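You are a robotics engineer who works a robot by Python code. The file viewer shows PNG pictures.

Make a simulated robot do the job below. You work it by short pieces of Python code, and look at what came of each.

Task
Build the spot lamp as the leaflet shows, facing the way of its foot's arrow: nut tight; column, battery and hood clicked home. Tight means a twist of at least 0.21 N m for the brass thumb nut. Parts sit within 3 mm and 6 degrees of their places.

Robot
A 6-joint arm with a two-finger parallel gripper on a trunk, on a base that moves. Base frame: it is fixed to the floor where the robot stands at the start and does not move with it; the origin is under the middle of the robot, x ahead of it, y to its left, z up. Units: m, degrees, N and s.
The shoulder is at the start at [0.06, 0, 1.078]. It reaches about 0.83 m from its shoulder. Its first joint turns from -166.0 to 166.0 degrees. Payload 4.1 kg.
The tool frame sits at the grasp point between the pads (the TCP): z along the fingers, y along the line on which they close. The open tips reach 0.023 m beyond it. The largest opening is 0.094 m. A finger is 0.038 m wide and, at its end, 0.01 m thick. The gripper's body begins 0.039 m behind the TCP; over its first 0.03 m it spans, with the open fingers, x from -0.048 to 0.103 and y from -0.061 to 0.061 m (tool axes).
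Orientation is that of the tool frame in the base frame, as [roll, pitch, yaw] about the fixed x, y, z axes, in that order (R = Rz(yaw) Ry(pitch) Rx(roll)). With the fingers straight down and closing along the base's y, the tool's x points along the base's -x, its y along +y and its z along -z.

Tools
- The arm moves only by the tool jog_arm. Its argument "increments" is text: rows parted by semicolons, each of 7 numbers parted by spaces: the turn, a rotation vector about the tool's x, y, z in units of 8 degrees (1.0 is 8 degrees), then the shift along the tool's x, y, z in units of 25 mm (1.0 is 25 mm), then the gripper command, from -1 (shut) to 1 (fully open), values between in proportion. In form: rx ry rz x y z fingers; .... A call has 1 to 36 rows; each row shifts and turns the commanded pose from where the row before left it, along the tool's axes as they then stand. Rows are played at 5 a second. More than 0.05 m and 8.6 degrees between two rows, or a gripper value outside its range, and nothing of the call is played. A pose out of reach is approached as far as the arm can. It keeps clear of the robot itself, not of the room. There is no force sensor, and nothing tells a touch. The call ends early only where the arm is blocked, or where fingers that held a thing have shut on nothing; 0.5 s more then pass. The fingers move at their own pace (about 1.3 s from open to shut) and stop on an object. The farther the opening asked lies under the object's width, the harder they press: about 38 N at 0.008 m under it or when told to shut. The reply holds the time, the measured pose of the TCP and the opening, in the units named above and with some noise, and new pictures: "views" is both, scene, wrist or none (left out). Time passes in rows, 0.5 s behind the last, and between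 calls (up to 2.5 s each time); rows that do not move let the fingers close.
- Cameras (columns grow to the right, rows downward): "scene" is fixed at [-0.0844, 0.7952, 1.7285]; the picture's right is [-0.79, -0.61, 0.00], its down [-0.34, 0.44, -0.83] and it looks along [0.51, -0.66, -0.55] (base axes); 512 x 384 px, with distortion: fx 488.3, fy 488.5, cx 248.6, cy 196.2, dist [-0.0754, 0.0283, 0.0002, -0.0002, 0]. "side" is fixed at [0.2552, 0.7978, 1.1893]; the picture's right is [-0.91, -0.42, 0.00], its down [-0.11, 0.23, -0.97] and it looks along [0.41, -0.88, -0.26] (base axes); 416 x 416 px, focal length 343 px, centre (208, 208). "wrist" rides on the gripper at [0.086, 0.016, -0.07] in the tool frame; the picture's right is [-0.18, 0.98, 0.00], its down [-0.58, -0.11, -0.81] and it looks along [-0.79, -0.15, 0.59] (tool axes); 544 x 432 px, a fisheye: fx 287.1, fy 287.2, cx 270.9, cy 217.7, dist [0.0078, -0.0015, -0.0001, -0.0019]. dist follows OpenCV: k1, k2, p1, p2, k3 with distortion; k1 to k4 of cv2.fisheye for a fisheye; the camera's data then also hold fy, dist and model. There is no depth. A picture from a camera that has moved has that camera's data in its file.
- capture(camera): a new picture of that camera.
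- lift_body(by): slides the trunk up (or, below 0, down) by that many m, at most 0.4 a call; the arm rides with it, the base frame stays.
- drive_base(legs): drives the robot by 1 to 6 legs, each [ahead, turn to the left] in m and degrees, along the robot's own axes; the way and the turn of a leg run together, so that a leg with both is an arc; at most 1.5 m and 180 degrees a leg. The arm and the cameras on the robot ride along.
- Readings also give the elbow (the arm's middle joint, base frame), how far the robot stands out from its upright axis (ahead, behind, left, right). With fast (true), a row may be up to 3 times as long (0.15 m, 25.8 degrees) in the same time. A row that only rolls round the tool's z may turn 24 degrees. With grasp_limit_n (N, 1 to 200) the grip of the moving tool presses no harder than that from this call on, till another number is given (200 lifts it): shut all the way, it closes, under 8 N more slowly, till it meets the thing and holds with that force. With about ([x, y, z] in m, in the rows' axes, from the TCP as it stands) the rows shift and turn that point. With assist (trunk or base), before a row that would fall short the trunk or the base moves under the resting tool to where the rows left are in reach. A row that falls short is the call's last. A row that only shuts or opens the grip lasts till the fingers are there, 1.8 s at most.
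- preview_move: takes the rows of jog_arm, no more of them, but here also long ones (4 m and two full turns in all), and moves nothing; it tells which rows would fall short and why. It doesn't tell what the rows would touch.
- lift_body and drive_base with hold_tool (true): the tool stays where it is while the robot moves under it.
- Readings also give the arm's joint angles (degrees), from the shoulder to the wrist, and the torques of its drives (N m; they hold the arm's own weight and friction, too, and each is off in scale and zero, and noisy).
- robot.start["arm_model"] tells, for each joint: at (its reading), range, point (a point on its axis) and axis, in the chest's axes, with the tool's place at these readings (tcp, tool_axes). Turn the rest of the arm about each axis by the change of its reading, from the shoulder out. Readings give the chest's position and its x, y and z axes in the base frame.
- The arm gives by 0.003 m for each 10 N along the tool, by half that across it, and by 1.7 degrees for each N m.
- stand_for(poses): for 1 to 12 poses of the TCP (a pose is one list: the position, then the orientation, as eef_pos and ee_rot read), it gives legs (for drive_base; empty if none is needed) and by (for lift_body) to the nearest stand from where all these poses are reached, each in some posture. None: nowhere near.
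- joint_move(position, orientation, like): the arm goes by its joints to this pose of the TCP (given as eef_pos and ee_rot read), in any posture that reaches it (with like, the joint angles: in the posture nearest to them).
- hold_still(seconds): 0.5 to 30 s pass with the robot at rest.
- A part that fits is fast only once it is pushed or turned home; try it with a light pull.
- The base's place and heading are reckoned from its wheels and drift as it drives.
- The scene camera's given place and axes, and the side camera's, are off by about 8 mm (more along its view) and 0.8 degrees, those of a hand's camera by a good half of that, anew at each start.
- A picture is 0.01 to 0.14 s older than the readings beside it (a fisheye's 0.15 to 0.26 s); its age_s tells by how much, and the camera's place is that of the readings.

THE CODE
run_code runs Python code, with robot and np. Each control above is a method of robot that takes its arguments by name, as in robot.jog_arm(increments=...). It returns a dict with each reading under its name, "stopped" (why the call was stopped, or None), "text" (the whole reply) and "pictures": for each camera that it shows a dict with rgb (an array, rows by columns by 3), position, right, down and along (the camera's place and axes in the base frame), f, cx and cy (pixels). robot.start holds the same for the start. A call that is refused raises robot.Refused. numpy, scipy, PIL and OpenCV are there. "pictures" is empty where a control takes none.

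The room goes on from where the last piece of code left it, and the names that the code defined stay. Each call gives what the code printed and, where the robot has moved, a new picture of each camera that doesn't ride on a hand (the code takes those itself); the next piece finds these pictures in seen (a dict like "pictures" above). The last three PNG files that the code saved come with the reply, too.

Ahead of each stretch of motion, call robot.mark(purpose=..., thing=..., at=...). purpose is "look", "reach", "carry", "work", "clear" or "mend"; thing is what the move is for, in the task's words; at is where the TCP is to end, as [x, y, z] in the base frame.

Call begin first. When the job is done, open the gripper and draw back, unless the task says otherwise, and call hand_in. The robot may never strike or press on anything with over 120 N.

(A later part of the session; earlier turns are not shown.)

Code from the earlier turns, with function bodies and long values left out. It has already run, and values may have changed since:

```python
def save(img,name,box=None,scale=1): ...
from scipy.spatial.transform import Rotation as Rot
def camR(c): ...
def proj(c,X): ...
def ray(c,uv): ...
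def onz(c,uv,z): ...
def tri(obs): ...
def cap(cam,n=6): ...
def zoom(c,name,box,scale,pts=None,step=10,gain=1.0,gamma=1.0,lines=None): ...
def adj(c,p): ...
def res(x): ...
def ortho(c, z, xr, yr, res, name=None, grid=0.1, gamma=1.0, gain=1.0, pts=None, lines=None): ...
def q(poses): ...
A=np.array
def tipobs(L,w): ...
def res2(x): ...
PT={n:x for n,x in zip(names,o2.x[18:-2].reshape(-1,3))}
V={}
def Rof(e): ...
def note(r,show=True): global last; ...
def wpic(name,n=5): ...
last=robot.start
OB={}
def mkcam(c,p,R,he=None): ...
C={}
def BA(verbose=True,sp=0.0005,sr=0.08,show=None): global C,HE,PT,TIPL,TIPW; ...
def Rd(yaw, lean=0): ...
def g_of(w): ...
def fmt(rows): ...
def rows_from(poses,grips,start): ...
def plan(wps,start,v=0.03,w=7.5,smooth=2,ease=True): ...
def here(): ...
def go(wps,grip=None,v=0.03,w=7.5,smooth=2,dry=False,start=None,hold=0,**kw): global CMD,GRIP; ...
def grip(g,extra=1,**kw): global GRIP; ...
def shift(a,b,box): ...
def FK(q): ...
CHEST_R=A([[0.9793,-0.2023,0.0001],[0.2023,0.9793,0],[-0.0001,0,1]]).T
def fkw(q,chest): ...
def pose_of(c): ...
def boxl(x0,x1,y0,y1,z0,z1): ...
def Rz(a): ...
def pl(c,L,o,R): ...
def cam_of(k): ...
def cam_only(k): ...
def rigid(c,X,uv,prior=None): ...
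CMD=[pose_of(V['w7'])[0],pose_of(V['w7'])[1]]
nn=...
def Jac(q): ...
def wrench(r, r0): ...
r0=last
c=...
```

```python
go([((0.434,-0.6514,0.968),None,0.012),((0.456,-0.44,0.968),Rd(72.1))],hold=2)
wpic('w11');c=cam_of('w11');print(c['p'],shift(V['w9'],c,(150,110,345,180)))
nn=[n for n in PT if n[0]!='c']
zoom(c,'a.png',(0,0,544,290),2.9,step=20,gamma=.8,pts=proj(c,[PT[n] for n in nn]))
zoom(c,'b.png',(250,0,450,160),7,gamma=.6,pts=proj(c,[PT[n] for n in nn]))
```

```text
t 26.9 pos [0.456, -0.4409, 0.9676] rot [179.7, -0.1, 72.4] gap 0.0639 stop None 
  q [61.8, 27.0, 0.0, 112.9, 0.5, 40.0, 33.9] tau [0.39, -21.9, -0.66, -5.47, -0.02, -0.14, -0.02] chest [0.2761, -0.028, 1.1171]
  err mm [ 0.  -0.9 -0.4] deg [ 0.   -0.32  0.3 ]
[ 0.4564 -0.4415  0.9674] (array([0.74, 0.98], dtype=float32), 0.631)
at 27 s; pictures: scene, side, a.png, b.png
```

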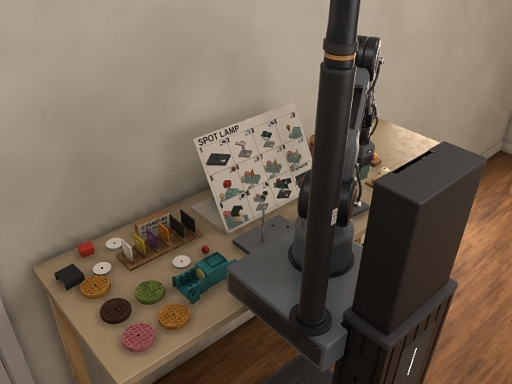

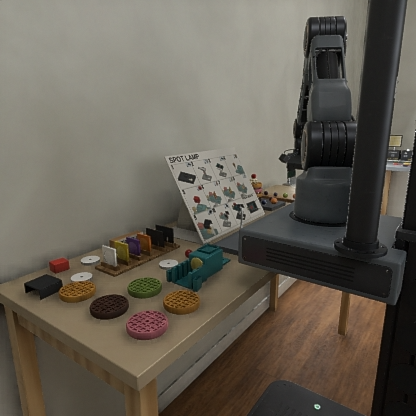

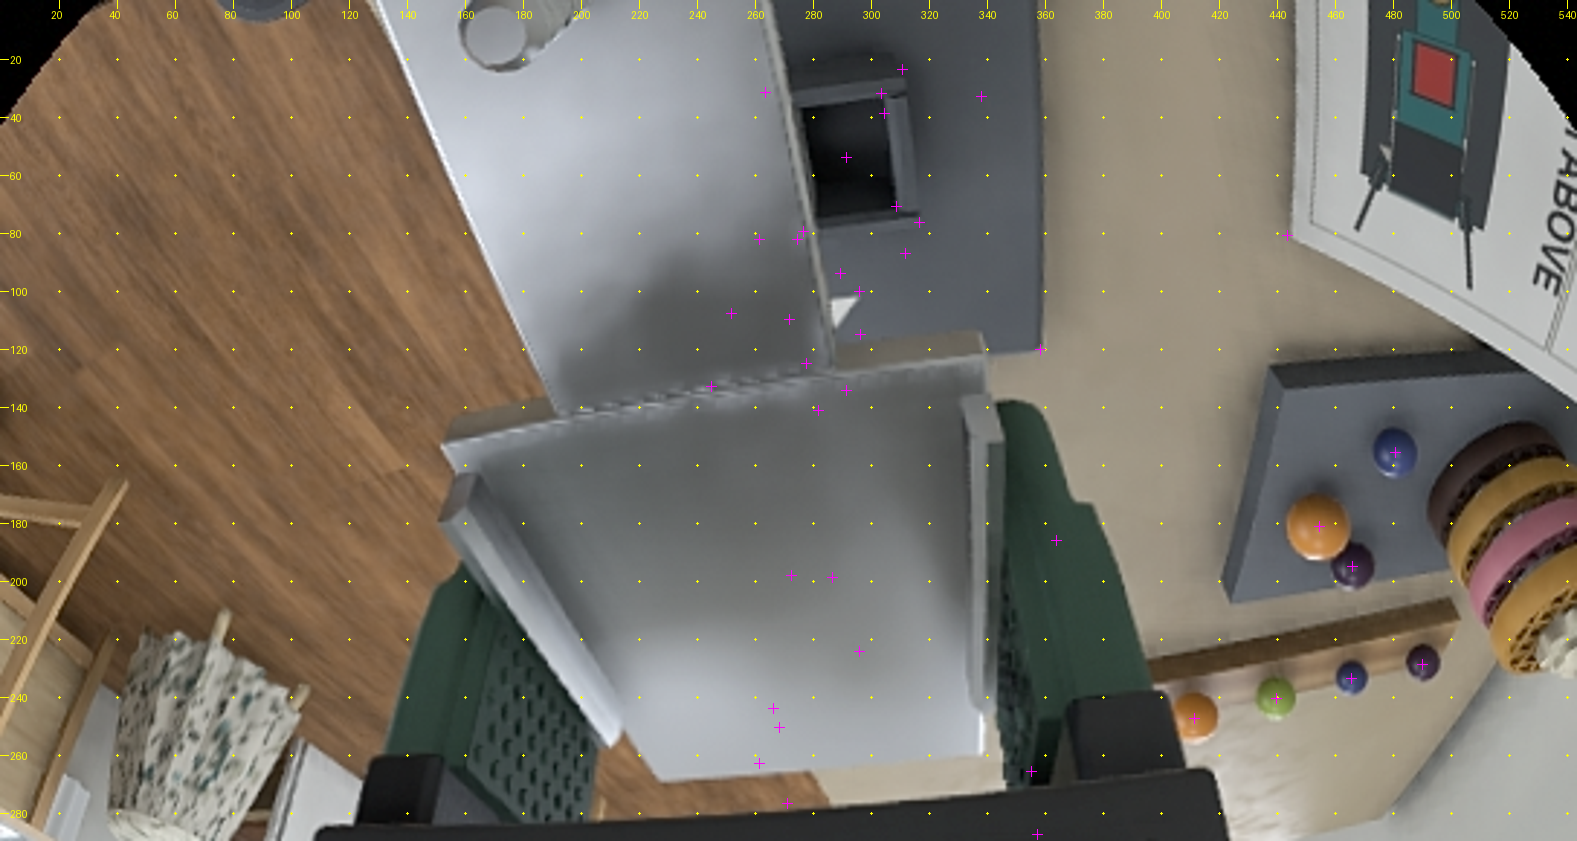

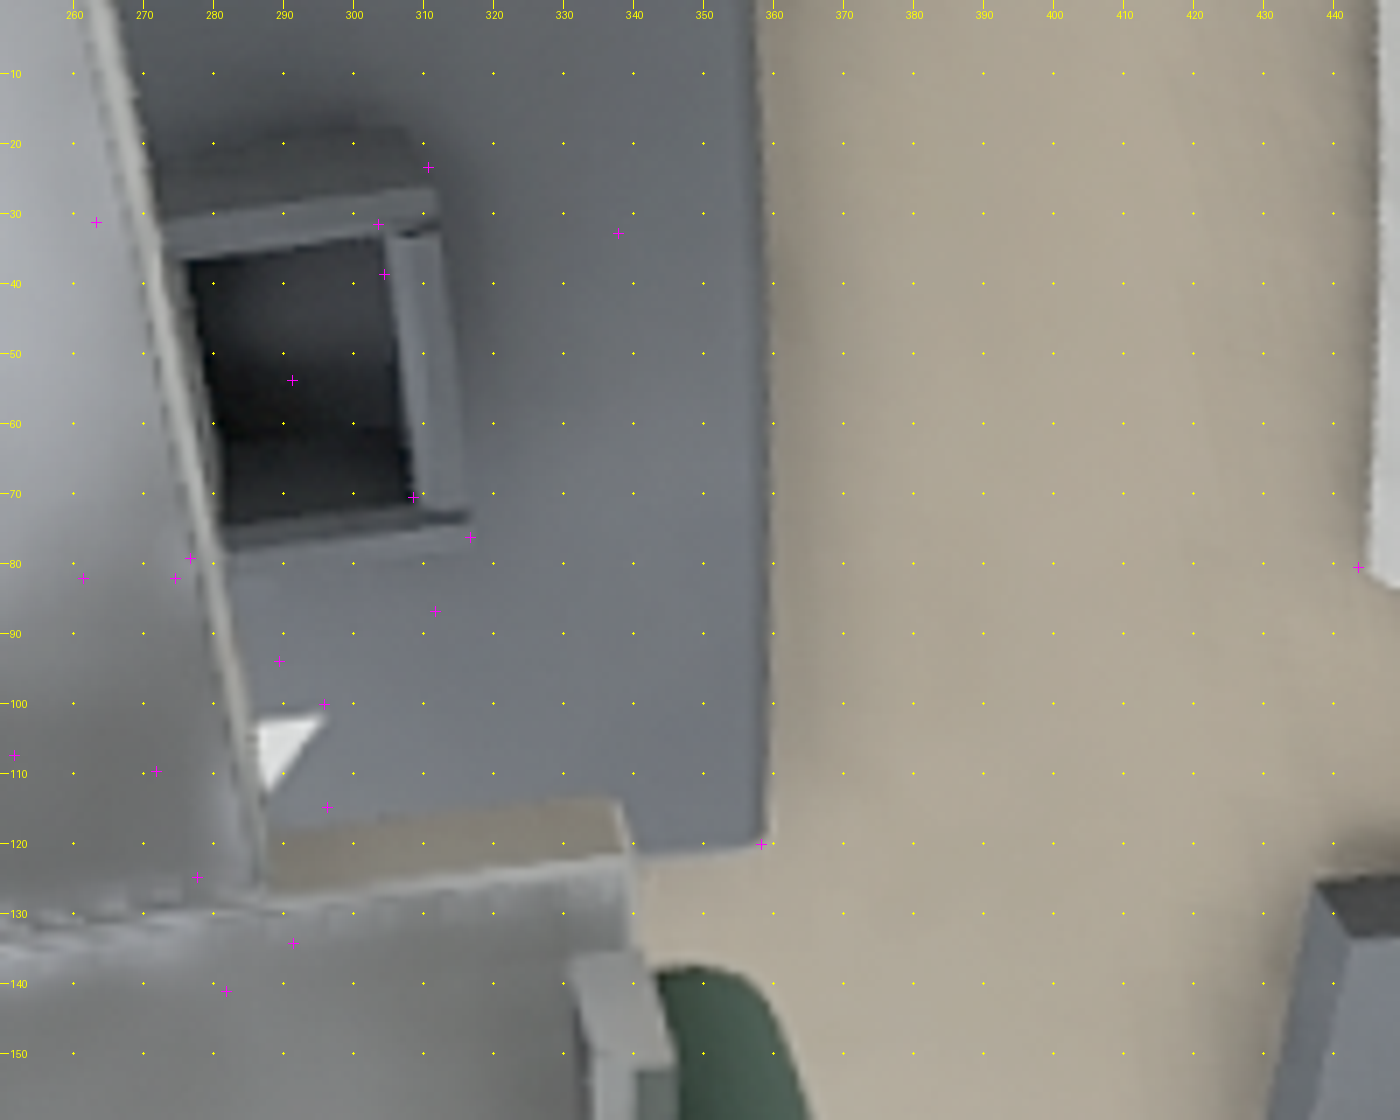

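```python
zoom(c,'a.png',(390,130,544,270),7)
OB['w11']={'ar2':(296.8,101.5),'s_fl':(304.3,33.1),'s_fr':(308.9,71.6),'so_fl':(311.3,26),'so_fr':(317,77),'foot_fr':(359,120.6),'lf_br':(444.7,81.3),
'b_bl':(480.6,155.5),'b_or':(453.9,181.1),'b_pl':(465.9,194.6),'green':(439.4,240.3),'r_bl':(465.5,233.1),'r_pl':(490.1,228)}
BA(show=['s_','so','foot'])
c5=C['w5'];nn=['cb_r','cb_l','cf_l','cf_r','studtip']
ct=mkcam(V['w0'],np.zeros(3),np.eye(3))
Xt=A([c5['Rt'].T@(PT[n]-c5['p']) for n in nn]);print((Xt*1e3).round(1))
print(rigid(ct,Xt,[OB['w5'][n] for n in nn]))
print(rigid(ct,Xt,[(151.8,152.6),(339.4,121.5),(338.6,259.4),(227,269),(170.5,11.5)]))
print(C['w11']['p'],CMD[0])
print([onz(C['w11'],uv,0.8395) for uv in [(304.3,33.1),(308.9,71.6),(276,36.6),(281.7,74.7)]])
```

```text
cost 64.13120712688267 HE [ 0.1013 -0.1306 -0.1856] [0.0085 0.0058 0.0008] sd [0.0763 0.1243 0.1433] [0.0006 0.0004 0.0011] odo [-0.     -0.0003 -0.0048  0.0021  0.002   0.0001  0.0228  0.0186]
w0 [ 0.01 -0.05 -0.01] [0.  0.  0.1]
w2 [-0.04  0.03  0.15] [-0.8  0.1  0.2]
w3 [0.02 0.01 0.  ] [ 0.4 -0.3 -0.1]
w4 [-0.02  0.03 -0.02] [ 0.3 -0.2 -0.7]
w5 [ 0.01 -0.01 -0.09] [-0.1  0.   0.4]
w11 [-0.02 -0.   -0.  ] [-0.1  0.6  0. ]
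foot_nl [ 0.4558 -0.3356  0.8144] {'w0': 0.1, 'S': 0.1, 'D': 0.0}
foot_nr [ 0.4041 -0.4939  0.8147] {'w0': 0.1, 'S': 0.1, 'D': 0.1}
foot_fl [ 0.5585 -0.3686  0.814 ] {'w0': 0.3, 'w2': 0.1, 'S': 0.4, 'w3': 0.2, 'w4': 0.4}
foot_fr [ 0.5071 -0.5284  0.8147] {'w0': 0.3, 'w2': 0.2, 'S': 0.3, 'w3': 0.8, 'w4': 0.4, 'w5': 0.1, 'w11': 0.2}
studtip [ 0.3503 -0.6336  0.9197] {'w0': 1.3, 'w2': 0.7, 'S': 0.7, 'D': 0.1, 'w3': 0.5, 'w5': 0.1}
s_fl [ 0.4957 -0.4211  0.8403] {'w2': 0.1, 'w3': 0.2, 'w4': 0.1, 'w11': 0.0}
s_fr [ 0.4863 -0.4502  0.8401] {'w2': 0.3, 'w3': 0.3, 'w4': 0.2, 'w11': 0.2}
so_nr [ 0.4601 -0.4472  0.8417] {'w2': 0.2, 'w3': 0.2, 'w4': 0.1}
so_nl [ 0.4723 -0.4081  0.8422] {'w2': 0.0, 'w3': 0.0}
so_fl [ 0.5022 -0.4176  0.8421] {'w2': 0.5, 'w3': 0.2, 'w4': 0.3, 'w11': 0.3}
so_fr [ 0.4899 -0.4564  0.8412] {'w2': 0.2, 'w3': 0.5, 'w4': 0.1, 'w11': 0.2}
sock [ 0.4809 -0.4324  0.8406] {'S': 0.0, 'D': 0.0}
[[ 40.4 -31.5   6.5]
 [ 40.5  32.2   6.6]
 [-48.5  32.1   5.6]
 [-48.7 -31.6   5.9]
 [ 85.9   0.7 -11.8]]
(array([-0.0444, -0.0705, -0.039 ]), array([-0.055 , -0.0056,  0.0737]), array([-0.1,  0. , -0.3,  0. ,  1.2,  0.1, -0.9, -0.3,  0.2,  0.1]))
(array([-0.0592, -0.0744, -0.1148]), array([ 0.4482, -0.6095, -3.0286]), array([-0.3,  0.3, -0.1, -0.4,  0.3,  0.6, -0.2, -0.6,  0.2,  0.1]))
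[ 0.4564 -0.4409  0.9674] [ 0.456 -0.44   0.968]
[array([ 0.4957, -0.4214,  0.8395]), array([ 0.4861, -0.4504,  0.8395]), array([ 0.4774, -0.4152,  0.8395]), array([ 0.4672, -0.4439,  0.8395])]
at 27 s; pictures: a.png
```

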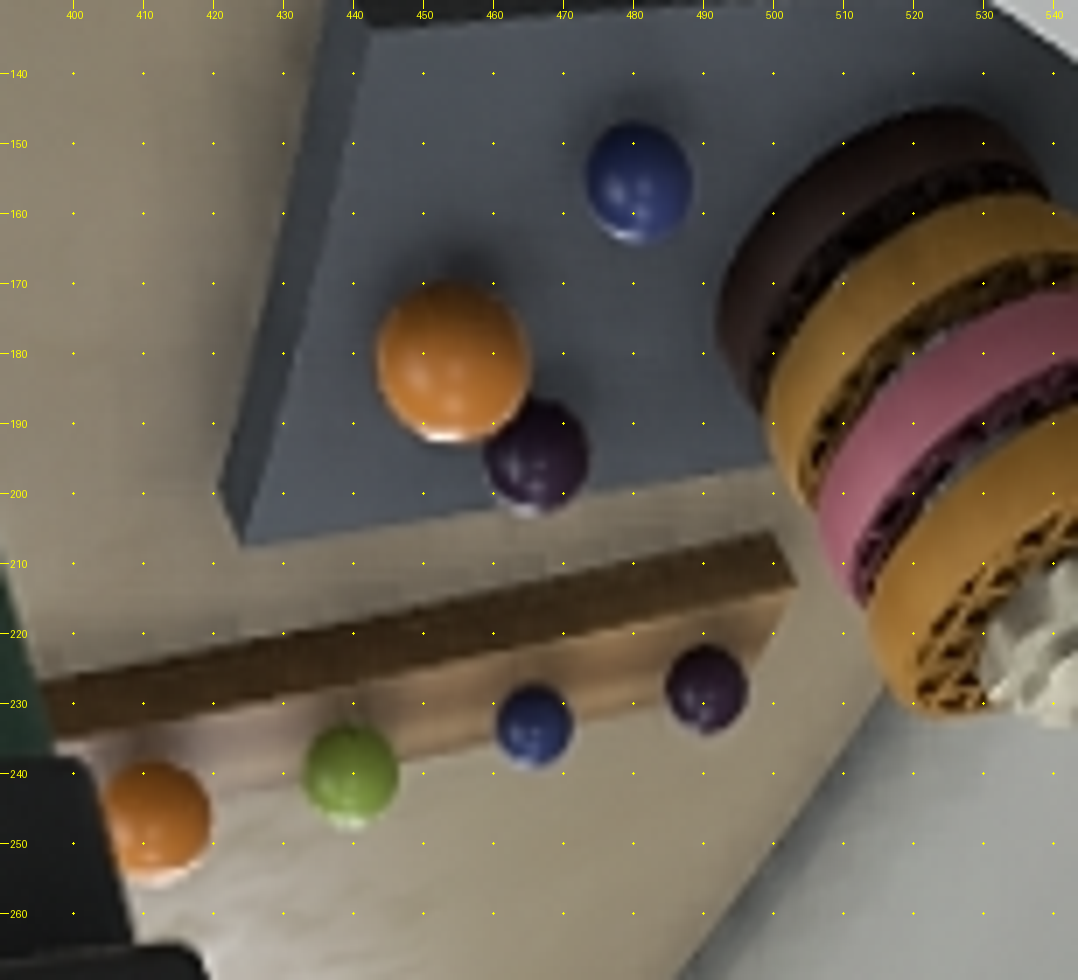

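```python
CMD=[C['w11']['p'].copy(),C['w11']['Rt'].copy()]
go([((0.4810,-0.4337,0.955),Rd(72.2,-0.4)),((0.4810,-0.4337,0.947),None,0.005)],v=0.012,hold=1);r0=last
def down(z,step=0.008,v=0.0027,lim=0.003):
    while CMD[0][2]>z+1e-5:
        go([(A([*CMD[0][:2],max(z,CMD[0][2]-step)]),None)],v=v,smooth=0);print('  F',wrench(last,r0))
        if last['eef_pos'][2]-CMD[0][2]>lim: print('resists');return False
    return True
down(0.917)
c=wpic('w12');zoom(c,'a.png',(0,0,544,290),2.9,step=20,gamma=.8)
```

```text
t 28.4 pos [0.4819, -0.4341, 0.9466] rot [-179.9, -0.3, 72.2] gap 0.0639 stop None 
  q [58.2, 30.1, 0.0, 112.5, 0.2, 37.8, 37.7] tau [-0.05, -22.93, -0.68, -5.09, -0.09, -0.14, 0.05] chest [0.2761, -0.0279, 1.1171]
  err mm [ 0.9 -0.4 -0.4] deg [-0.06  0.13  0.  ]
t 29.4 pos [0.4793, -0.4335, 0.9389] rot [-179.9, -0.4, 72.1] gap 0.0639 stop None 
  q [58.3, 30.9, 0.0, 112.7, 0.2, 36.7, 37.7] tau [0.26, -22.6, -0.58, -5.45, 0.0, -0.15, 0.01] chest [0.2761, -0.0279, 1.1171]
  err mm [-1.7  0.2 -0.1] deg [ 0.03  0.1  -0.1 ]
  F [-0.05 -2.3  -0.81  0.47 -0.2   0.04]
t 30.3 pos [0.4778, -0.4339, 0.931] rot [179.9, -0.1, 72.1] gap 0.0639 stop None 
  q [58.4, 32.1, 0.0, 112.9, 0.4, 35.0, 37.5] tau [1.02, -20.63, -0.55, -3.84, -0.02, 0.48, -0.06] chest [0.2762, -0.028, 1.1172]
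  err mm [-3.2 -0.2  0. ] deg [-0.32 -0.   -0.1 ]
  F [-2.29 -1.95 -4.04  1.02 -0.46  0.11]
t 31.2 pos [0.4805, -0.4342, 0.9228] rot [-180.0, 0.2, 72.2] gap 0.0639 stop None 
  q [58.1, 33.2, 0.0, 112.9, -0.4, 33.8, 38.4] tau [0.17, -20.96, -0.59, -3.46, 0.19, 0.67, -0.01] chest [0.2761, -0.0282, 1.1171]
  err mm [-0.5 -0.5 -0.2] deg [-0.57  0.18 -0.  ]
  F [-0.92  0.58 -2.72  0.86 -0.43  0.06]
t 32.1 pos [0.4799, -0.4336, 0.9163] rot [180.0, 0.1, 72.2] gap 0.0639 stop None 
  q [58.2, 34.1, 0.0, 112.8, 0.1, 33.1, 37.9] tau [0.94, -21.26, -0.53, -3.24, -0.08, 0.8, -0.03] chest [0.2762, -0.0281, 1.1171]
  err mm [-1.1  0.1 -0.7] deg [-0.48  0.15 -0.  ]
  F [-3.14  1.14 -1.62  0.73 -0.37  0.08]
at 32 s; pictures: scene, side, a.png
```

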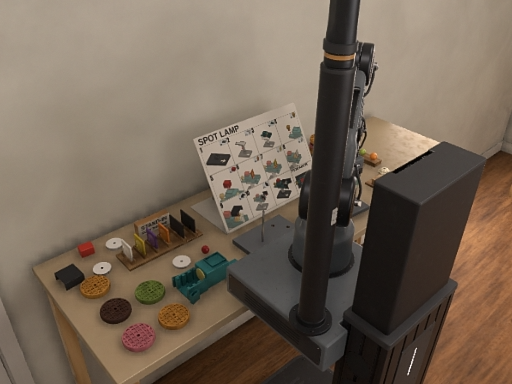

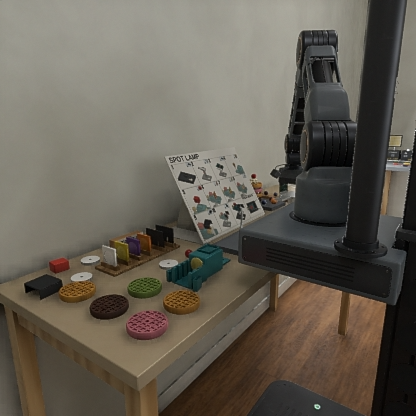

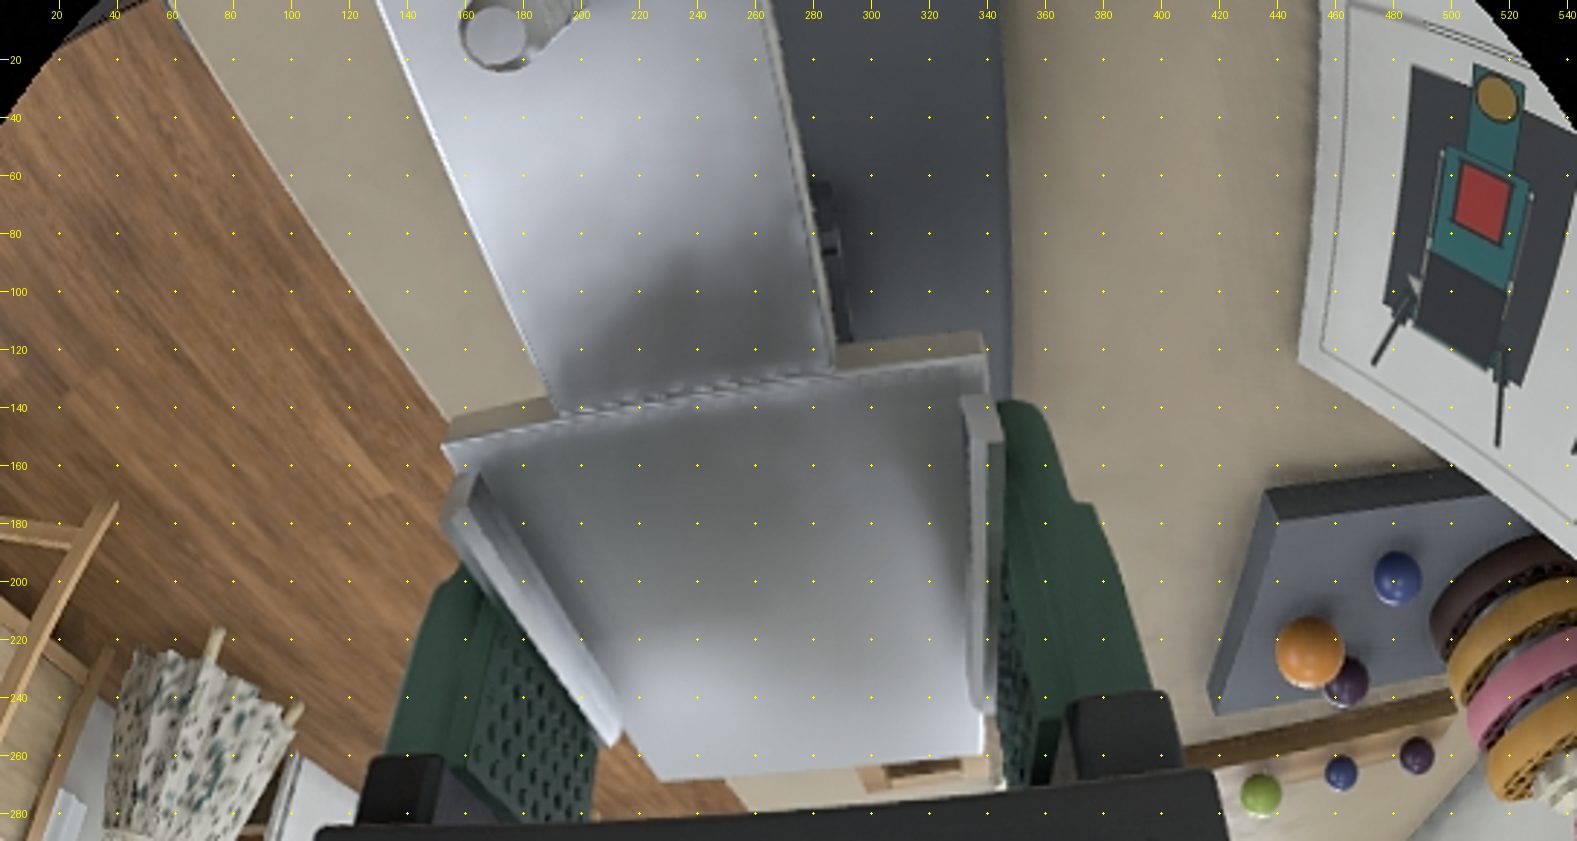

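```python
robot.mark(purpose='work',thing='column',at=[0.4805,-0.4338,0.911])
go([((0.4804,-0.4338,0.913),Rd(72.2,0.1))],v=0.002,smooth=0);print(wrench(last,r0))
down(0.895,step=0.003,v=0.0015,lim=0.0075)
c=wpic('w13');print(shift(V['w12'],c,(150,110,345,180)),shift(V['w12'],c,(450,20,544,260)))
```

```text
t 32.9 pos [0.4783, -0.4348, 0.9153] rot [179.9, 0.1, 72.2] gap 0.0639 stop None 
  q [58.2, 34.3, 0.0, 112.7, 0.2, 32.9, 37.8] tau [-0.5, -17.03, -0.62, -0.32, -0.3, 1.06, 0.12] chest [0.2763, -0.0285, 1.1176]
  err mm [-2.1 -1.   2.3] deg [-0.03 -0.1   0.  ]
[ -0.46   4.84 -10.91   0.1    0.79  -0.07]
t 33.6 pos [0.4783, -0.4348, 0.9153] rot [179.9, 0.1, 72.2] gap 0.0639 stop None 
  q [58.2, 34.4, 0.0, 112.5, 0.2, 33.0, 37.8] tau [-1.32, -12.52, -0.69, -0.21, 0.13, 0.56, -0.02] chest [0.2759, -0.0274, 1.1178]
  err mm [-2.1 -1.   5.3] deg [-0.03 -0.1   0.  ]
  F [  3.73  -1.9  -23.28   1.17   0.41   0.07]
t 34.4 pos [0.4783, -0.4348, 0.9153] rot [179.9, 0.1, 72.2] gap 0.0639 stop None 
  q [58.3, 34.5, 0.0, 112.4, 0.2, 33.0, 37.7] tau [0.4, -8.71, -0.63, 0.54, -0.34, 0.14, 0.01] chest [0.2774, -0.027, 1.1178]
  err mm [-2.1 -1.   8.3] deg [-0.03 -0.1   0.  ]
  F [  1.31  -6.98 -33.54   1.36   0.69   0.04]
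resists
(array([0.09, 0.11], dtype=float32), 0.982) (array([1.53, 1.6 ], dtype=float32), 0.982)
at 34 s; pictures: scene, side
```

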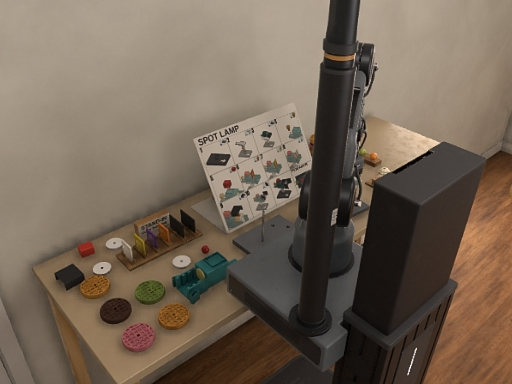

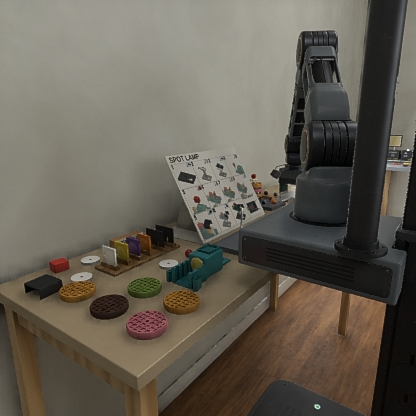

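```python
go([((0.4800,-0.4340,0.904),None)],v=0.0015,smooth=0,hold=1);print(wrench(last,r0));c=wpic('w14');print(shift(V['w13'],c,(150,110,345,180)),shift(V['w13'],c,(450,20,544,260)))
go([((0.4800,-0.4340,0.9185),None)],v=0.004,smooth=0,hold=2);print(wrench(last,r0));c=wpic('w15');print(shift(V['w13'],c,(150,110,345,180)),shift(V['w13'],c,(450,20,544,260)))
zoom(V['w14'],'a.png',(260,20,480,150),6,gamma=.6);zoom(V['w15'],'b.png',(260,20,480,150),6,gamma=.6)
```

```text
t 35.3 pos [0.4783, -0.4348, 0.9151] rot [-180.0, 0.3, 72.1] gap 0.064 stop None 
  q [58.1, 34.6, 0.0, 112.4, -0.3, 32.8, 38.3] tau [-0.64, -6.0, -0.6, 1.94, -0.08, 0.15, 0.06] chest [0.277, -0.0267, 1.1178]
  err mm [-1.7 -0.8 11.1] deg [-0.19  0.06 -0.1 ]
[  3.72  -5.95 -39.96   1.3    0.77  -0.02]
(array([0.09, 0.37], dtype=float32), 0.962) (array([ 0.2 , -0.21], dtype=float32), 0.993)
t 36.6 pos [0.4782, -0.4347, 0.9151] rot [180.0, 0.5, 72.0] gap 0.0639 stop None 
  q [58.1, 34.1, 0.0, 113.0, -0.4, 32.6, 38.4] tau [-0.59, -26.25, -0.55, -3.63, -0.16, 1.28, 0.08] chest [0.2774, -0.0279, 1.1174]
  err mm [-1.8 -0.7 -3.4] deg [-0.38  0.12 -0.2 ]
[-2.1   9.69 11.91 -0.43  0.29 -0.03]
(array([-0.2 ,  0.89], dtype=float32), 0.968) (array([ 0.68, -0.34], dtype=float32), 0.987)
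at 37 s; pictures: scene, side, a.png, b.png
```

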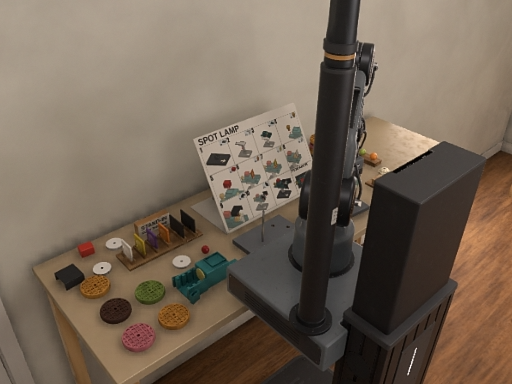

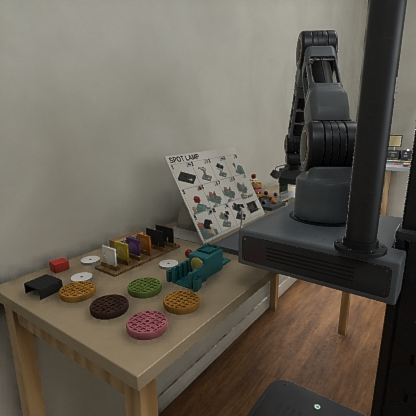

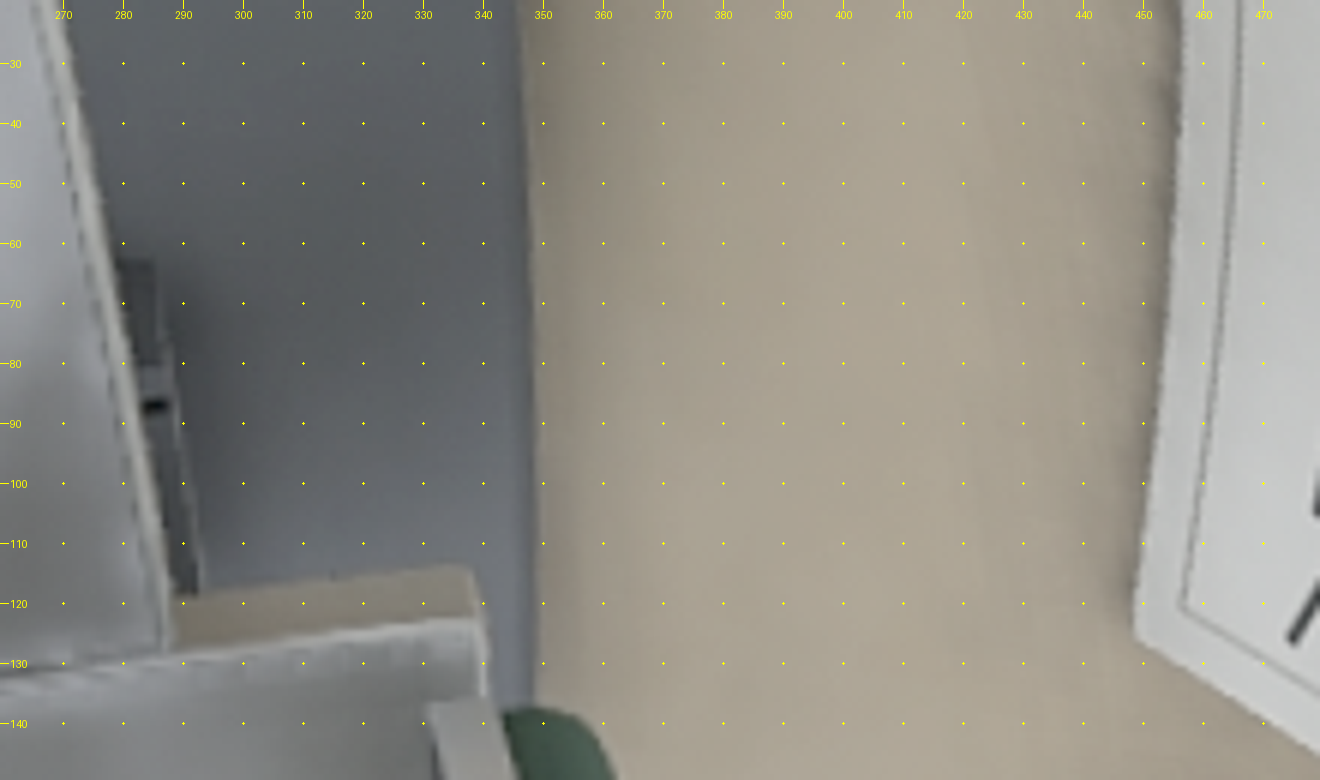

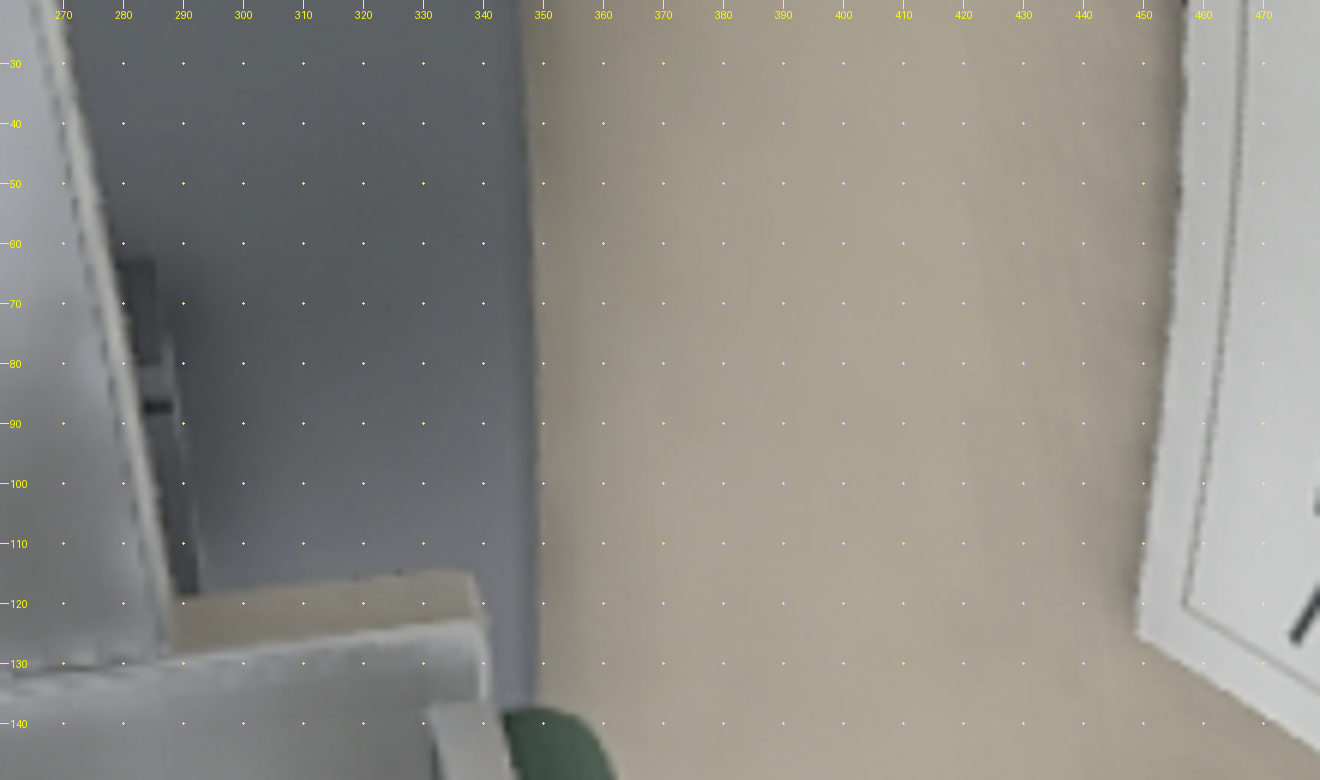

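```python
robot.mark(purpose='clear',thing='column',at=[0.48,-0.434,0.98])
go([((0.4800,-0.4340,0.9155),None)],v=0.004,smooth=0,grip=1,hold=3);wpic('w16')
go([((0.48,-0.434,0.98),None,0.02),((0.60,-0.27,1.03),Rd(160)),((0.65,-0.07,1.02),Rd(215)),((0.61,0.055,0.95),Rd(259))],dry=True)
robot.mark(purpose='reach',thing='lamp head',at=[0.602,0.055,0.835])
go([((0.48,-0.434,0.98),None,0.02),((0.59,-0.28,1.03),Rd(160))],hold=2);c=wpic('w17',8)
save(c['rgb'][::-1,::-1],'a.png',(0,130,544,432),2.9)
c=cam_of('w16');zoom(c,'b.png',(130,0,544,290),3.8,pts=proj(c,[PT[n] for n in PT if n[0] in 'brgl']))
```

```text
t 37.5 pos [0.4789, -0.4332, 0.917] rot [-179.6, 0.1, 72.1] gap 0.0938 stop None 
  q [58.2, 34.1, 0.0, 112.9, -0.6, 33.2, 38.6] tau [-0.01, -21.88, -0.66, -4.79, -0.12, -0.01, 0.05] chest [0.2768, -0.027, 1.1175]
  err mm [-1.1  0.8  1.5] deg [ 0.12  0.38 -0.1 ]
31 every row is in reach
t 41.4 pos [0.5882, -0.2794, 1.0286] rot [-179.7, -0.3, 160.1] gap 0.0938 stop None 
  q [31.5, 9.3, 0.0, 126.0, -0.5, 44.9, -22.9] tau [0.04, -14.99, -0.6, -5.84, 0.05, -0.2, 0.05] chest [0.2768, -0.0268, 1.1174]
  err mm [-1.8  0.6 -1.4] deg [-0.18  0.38  0.1 ]
at 41 s; pictures: scene, side, a.png, b.png
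```

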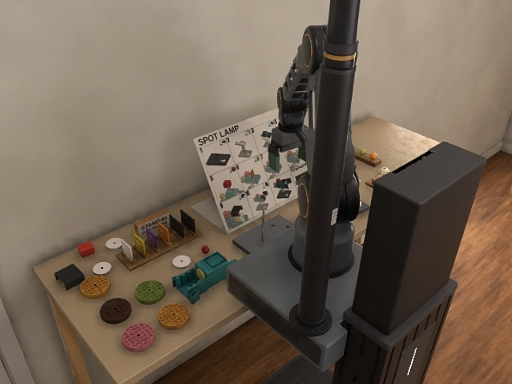

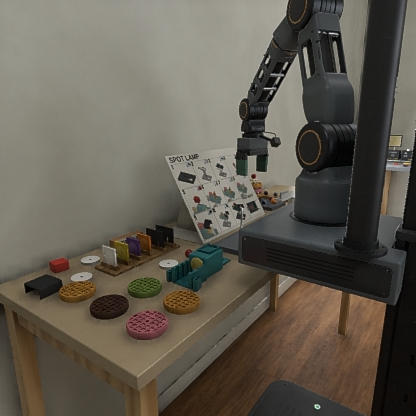

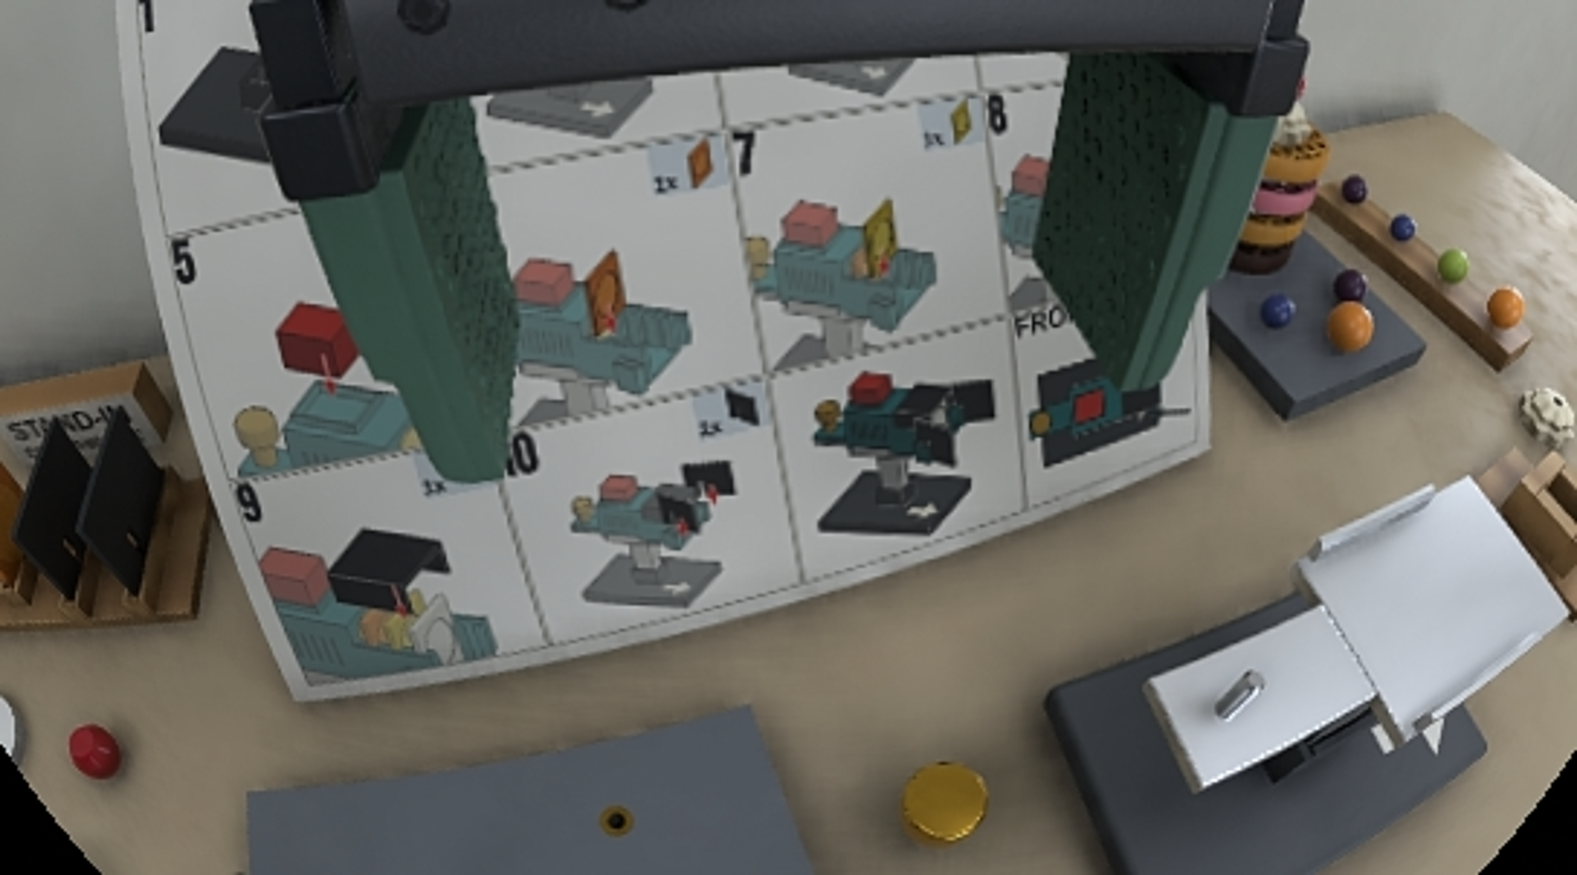

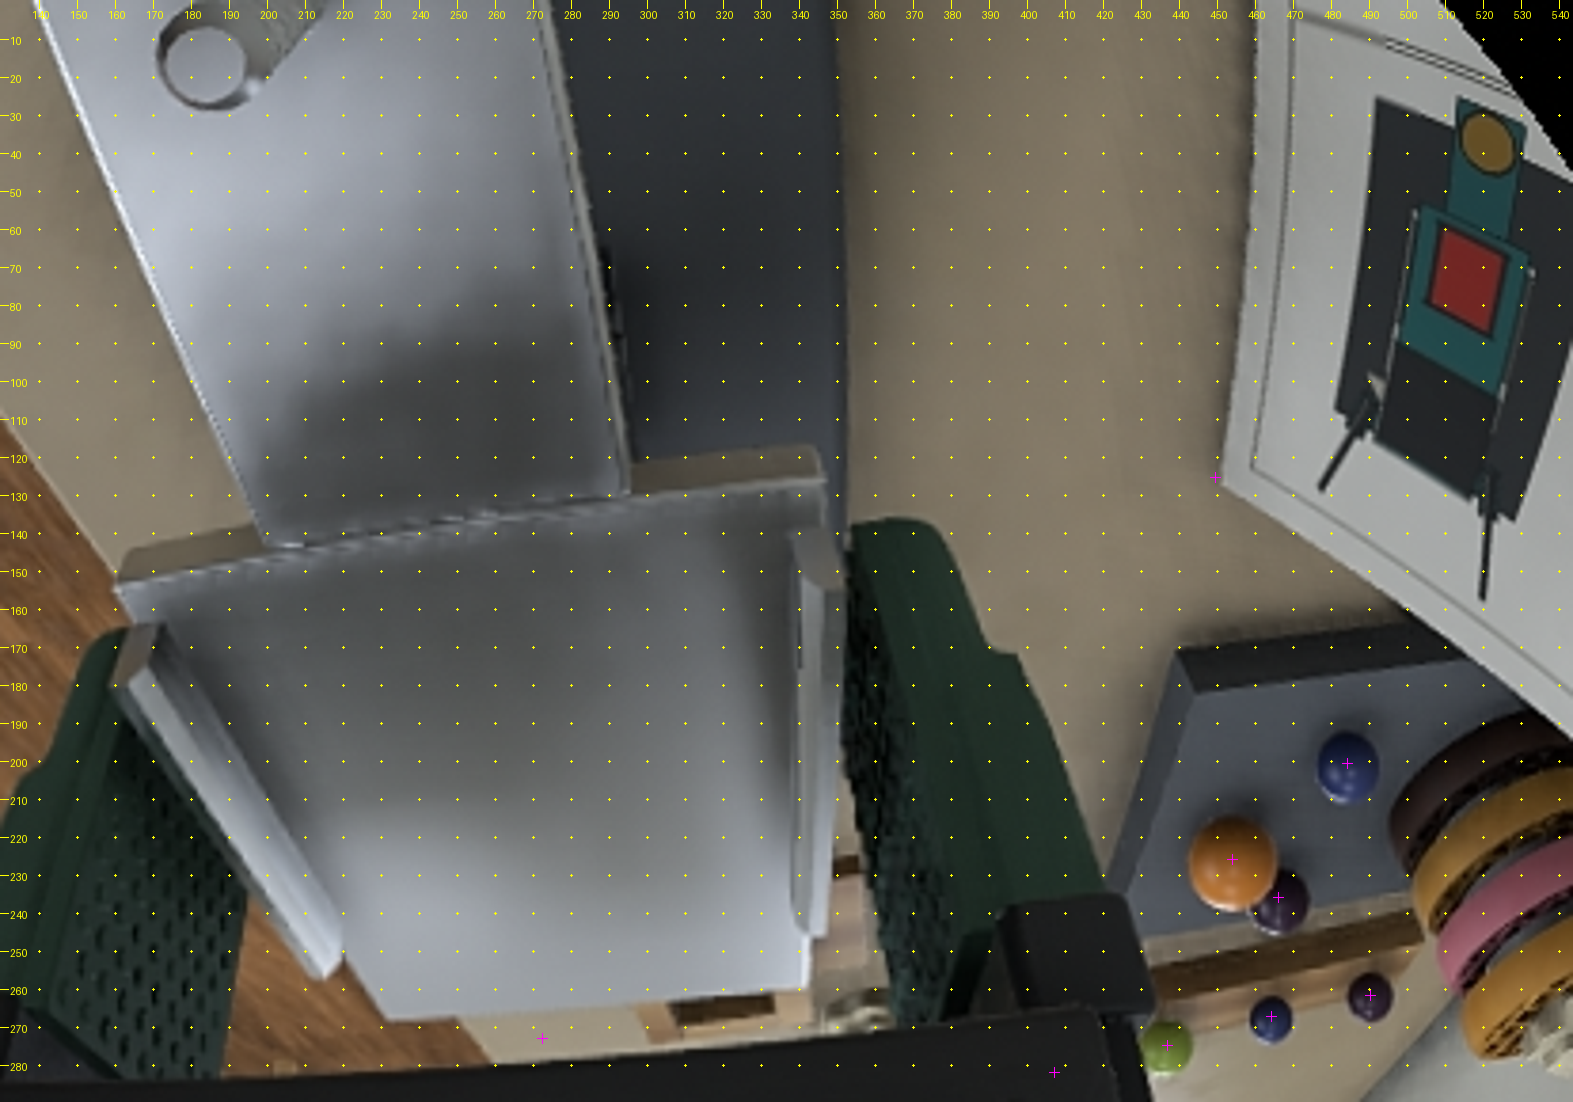

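```python
c=cam_of('w17');nn=['nut','h3','foot_fl','foot_nr','b_or','b_bl','b_pl','green','r_or','r_bl','r_pl','lf_br','lf_bl','cherry','ar1']
zoom(c,'a.png',(0,0,240,170),6.5,pts=proj(c,[PT[n] for n in nn]));zoom(c,'b.png',(0,130,150,260),7,pts=proj(c,[PT[n] for n in nn]));zoom(c,'c.png',(310,0,544,200),6,gamma=.7,pts=proj(c,[PT[n] for n in nn]))
```

```text
Traceback (most recent call last):
  File "code35", line 3, in <module>
    zoom(c,'a.png',(0,0,240,170),6.5,pts=proj(c,[PT[n] for n in nn]));zoom(c,'b.png',(0,130,150,260),7,pts=proj(c,[PT[n] for n in nn]));zoom(c,'c.png',(310,0,544,200),6,gamma=.7,pts=proj(c,[PT[n] for n in nn]))
                                                 ~~^^^
KeyError: 'lf_bl'
at 41 s; pictures: none, as the robot has not moved
```

```python
def pp(c,nn): return proj(c,[PT[n] for n in nn if n in PT])
zoom(c,'a.png',(0,0,240,170),6.5,pts=pp(c,nn));zoom(c,'b.png',(0,130,150,260),7,pts=pp(c,nn));zoom(c,'c.png',(310,0,544,200),6,gamma=.7,pts=pp(c,nn))
```

```text
at 41 s; pictures: a.png, b.png, c.png
```

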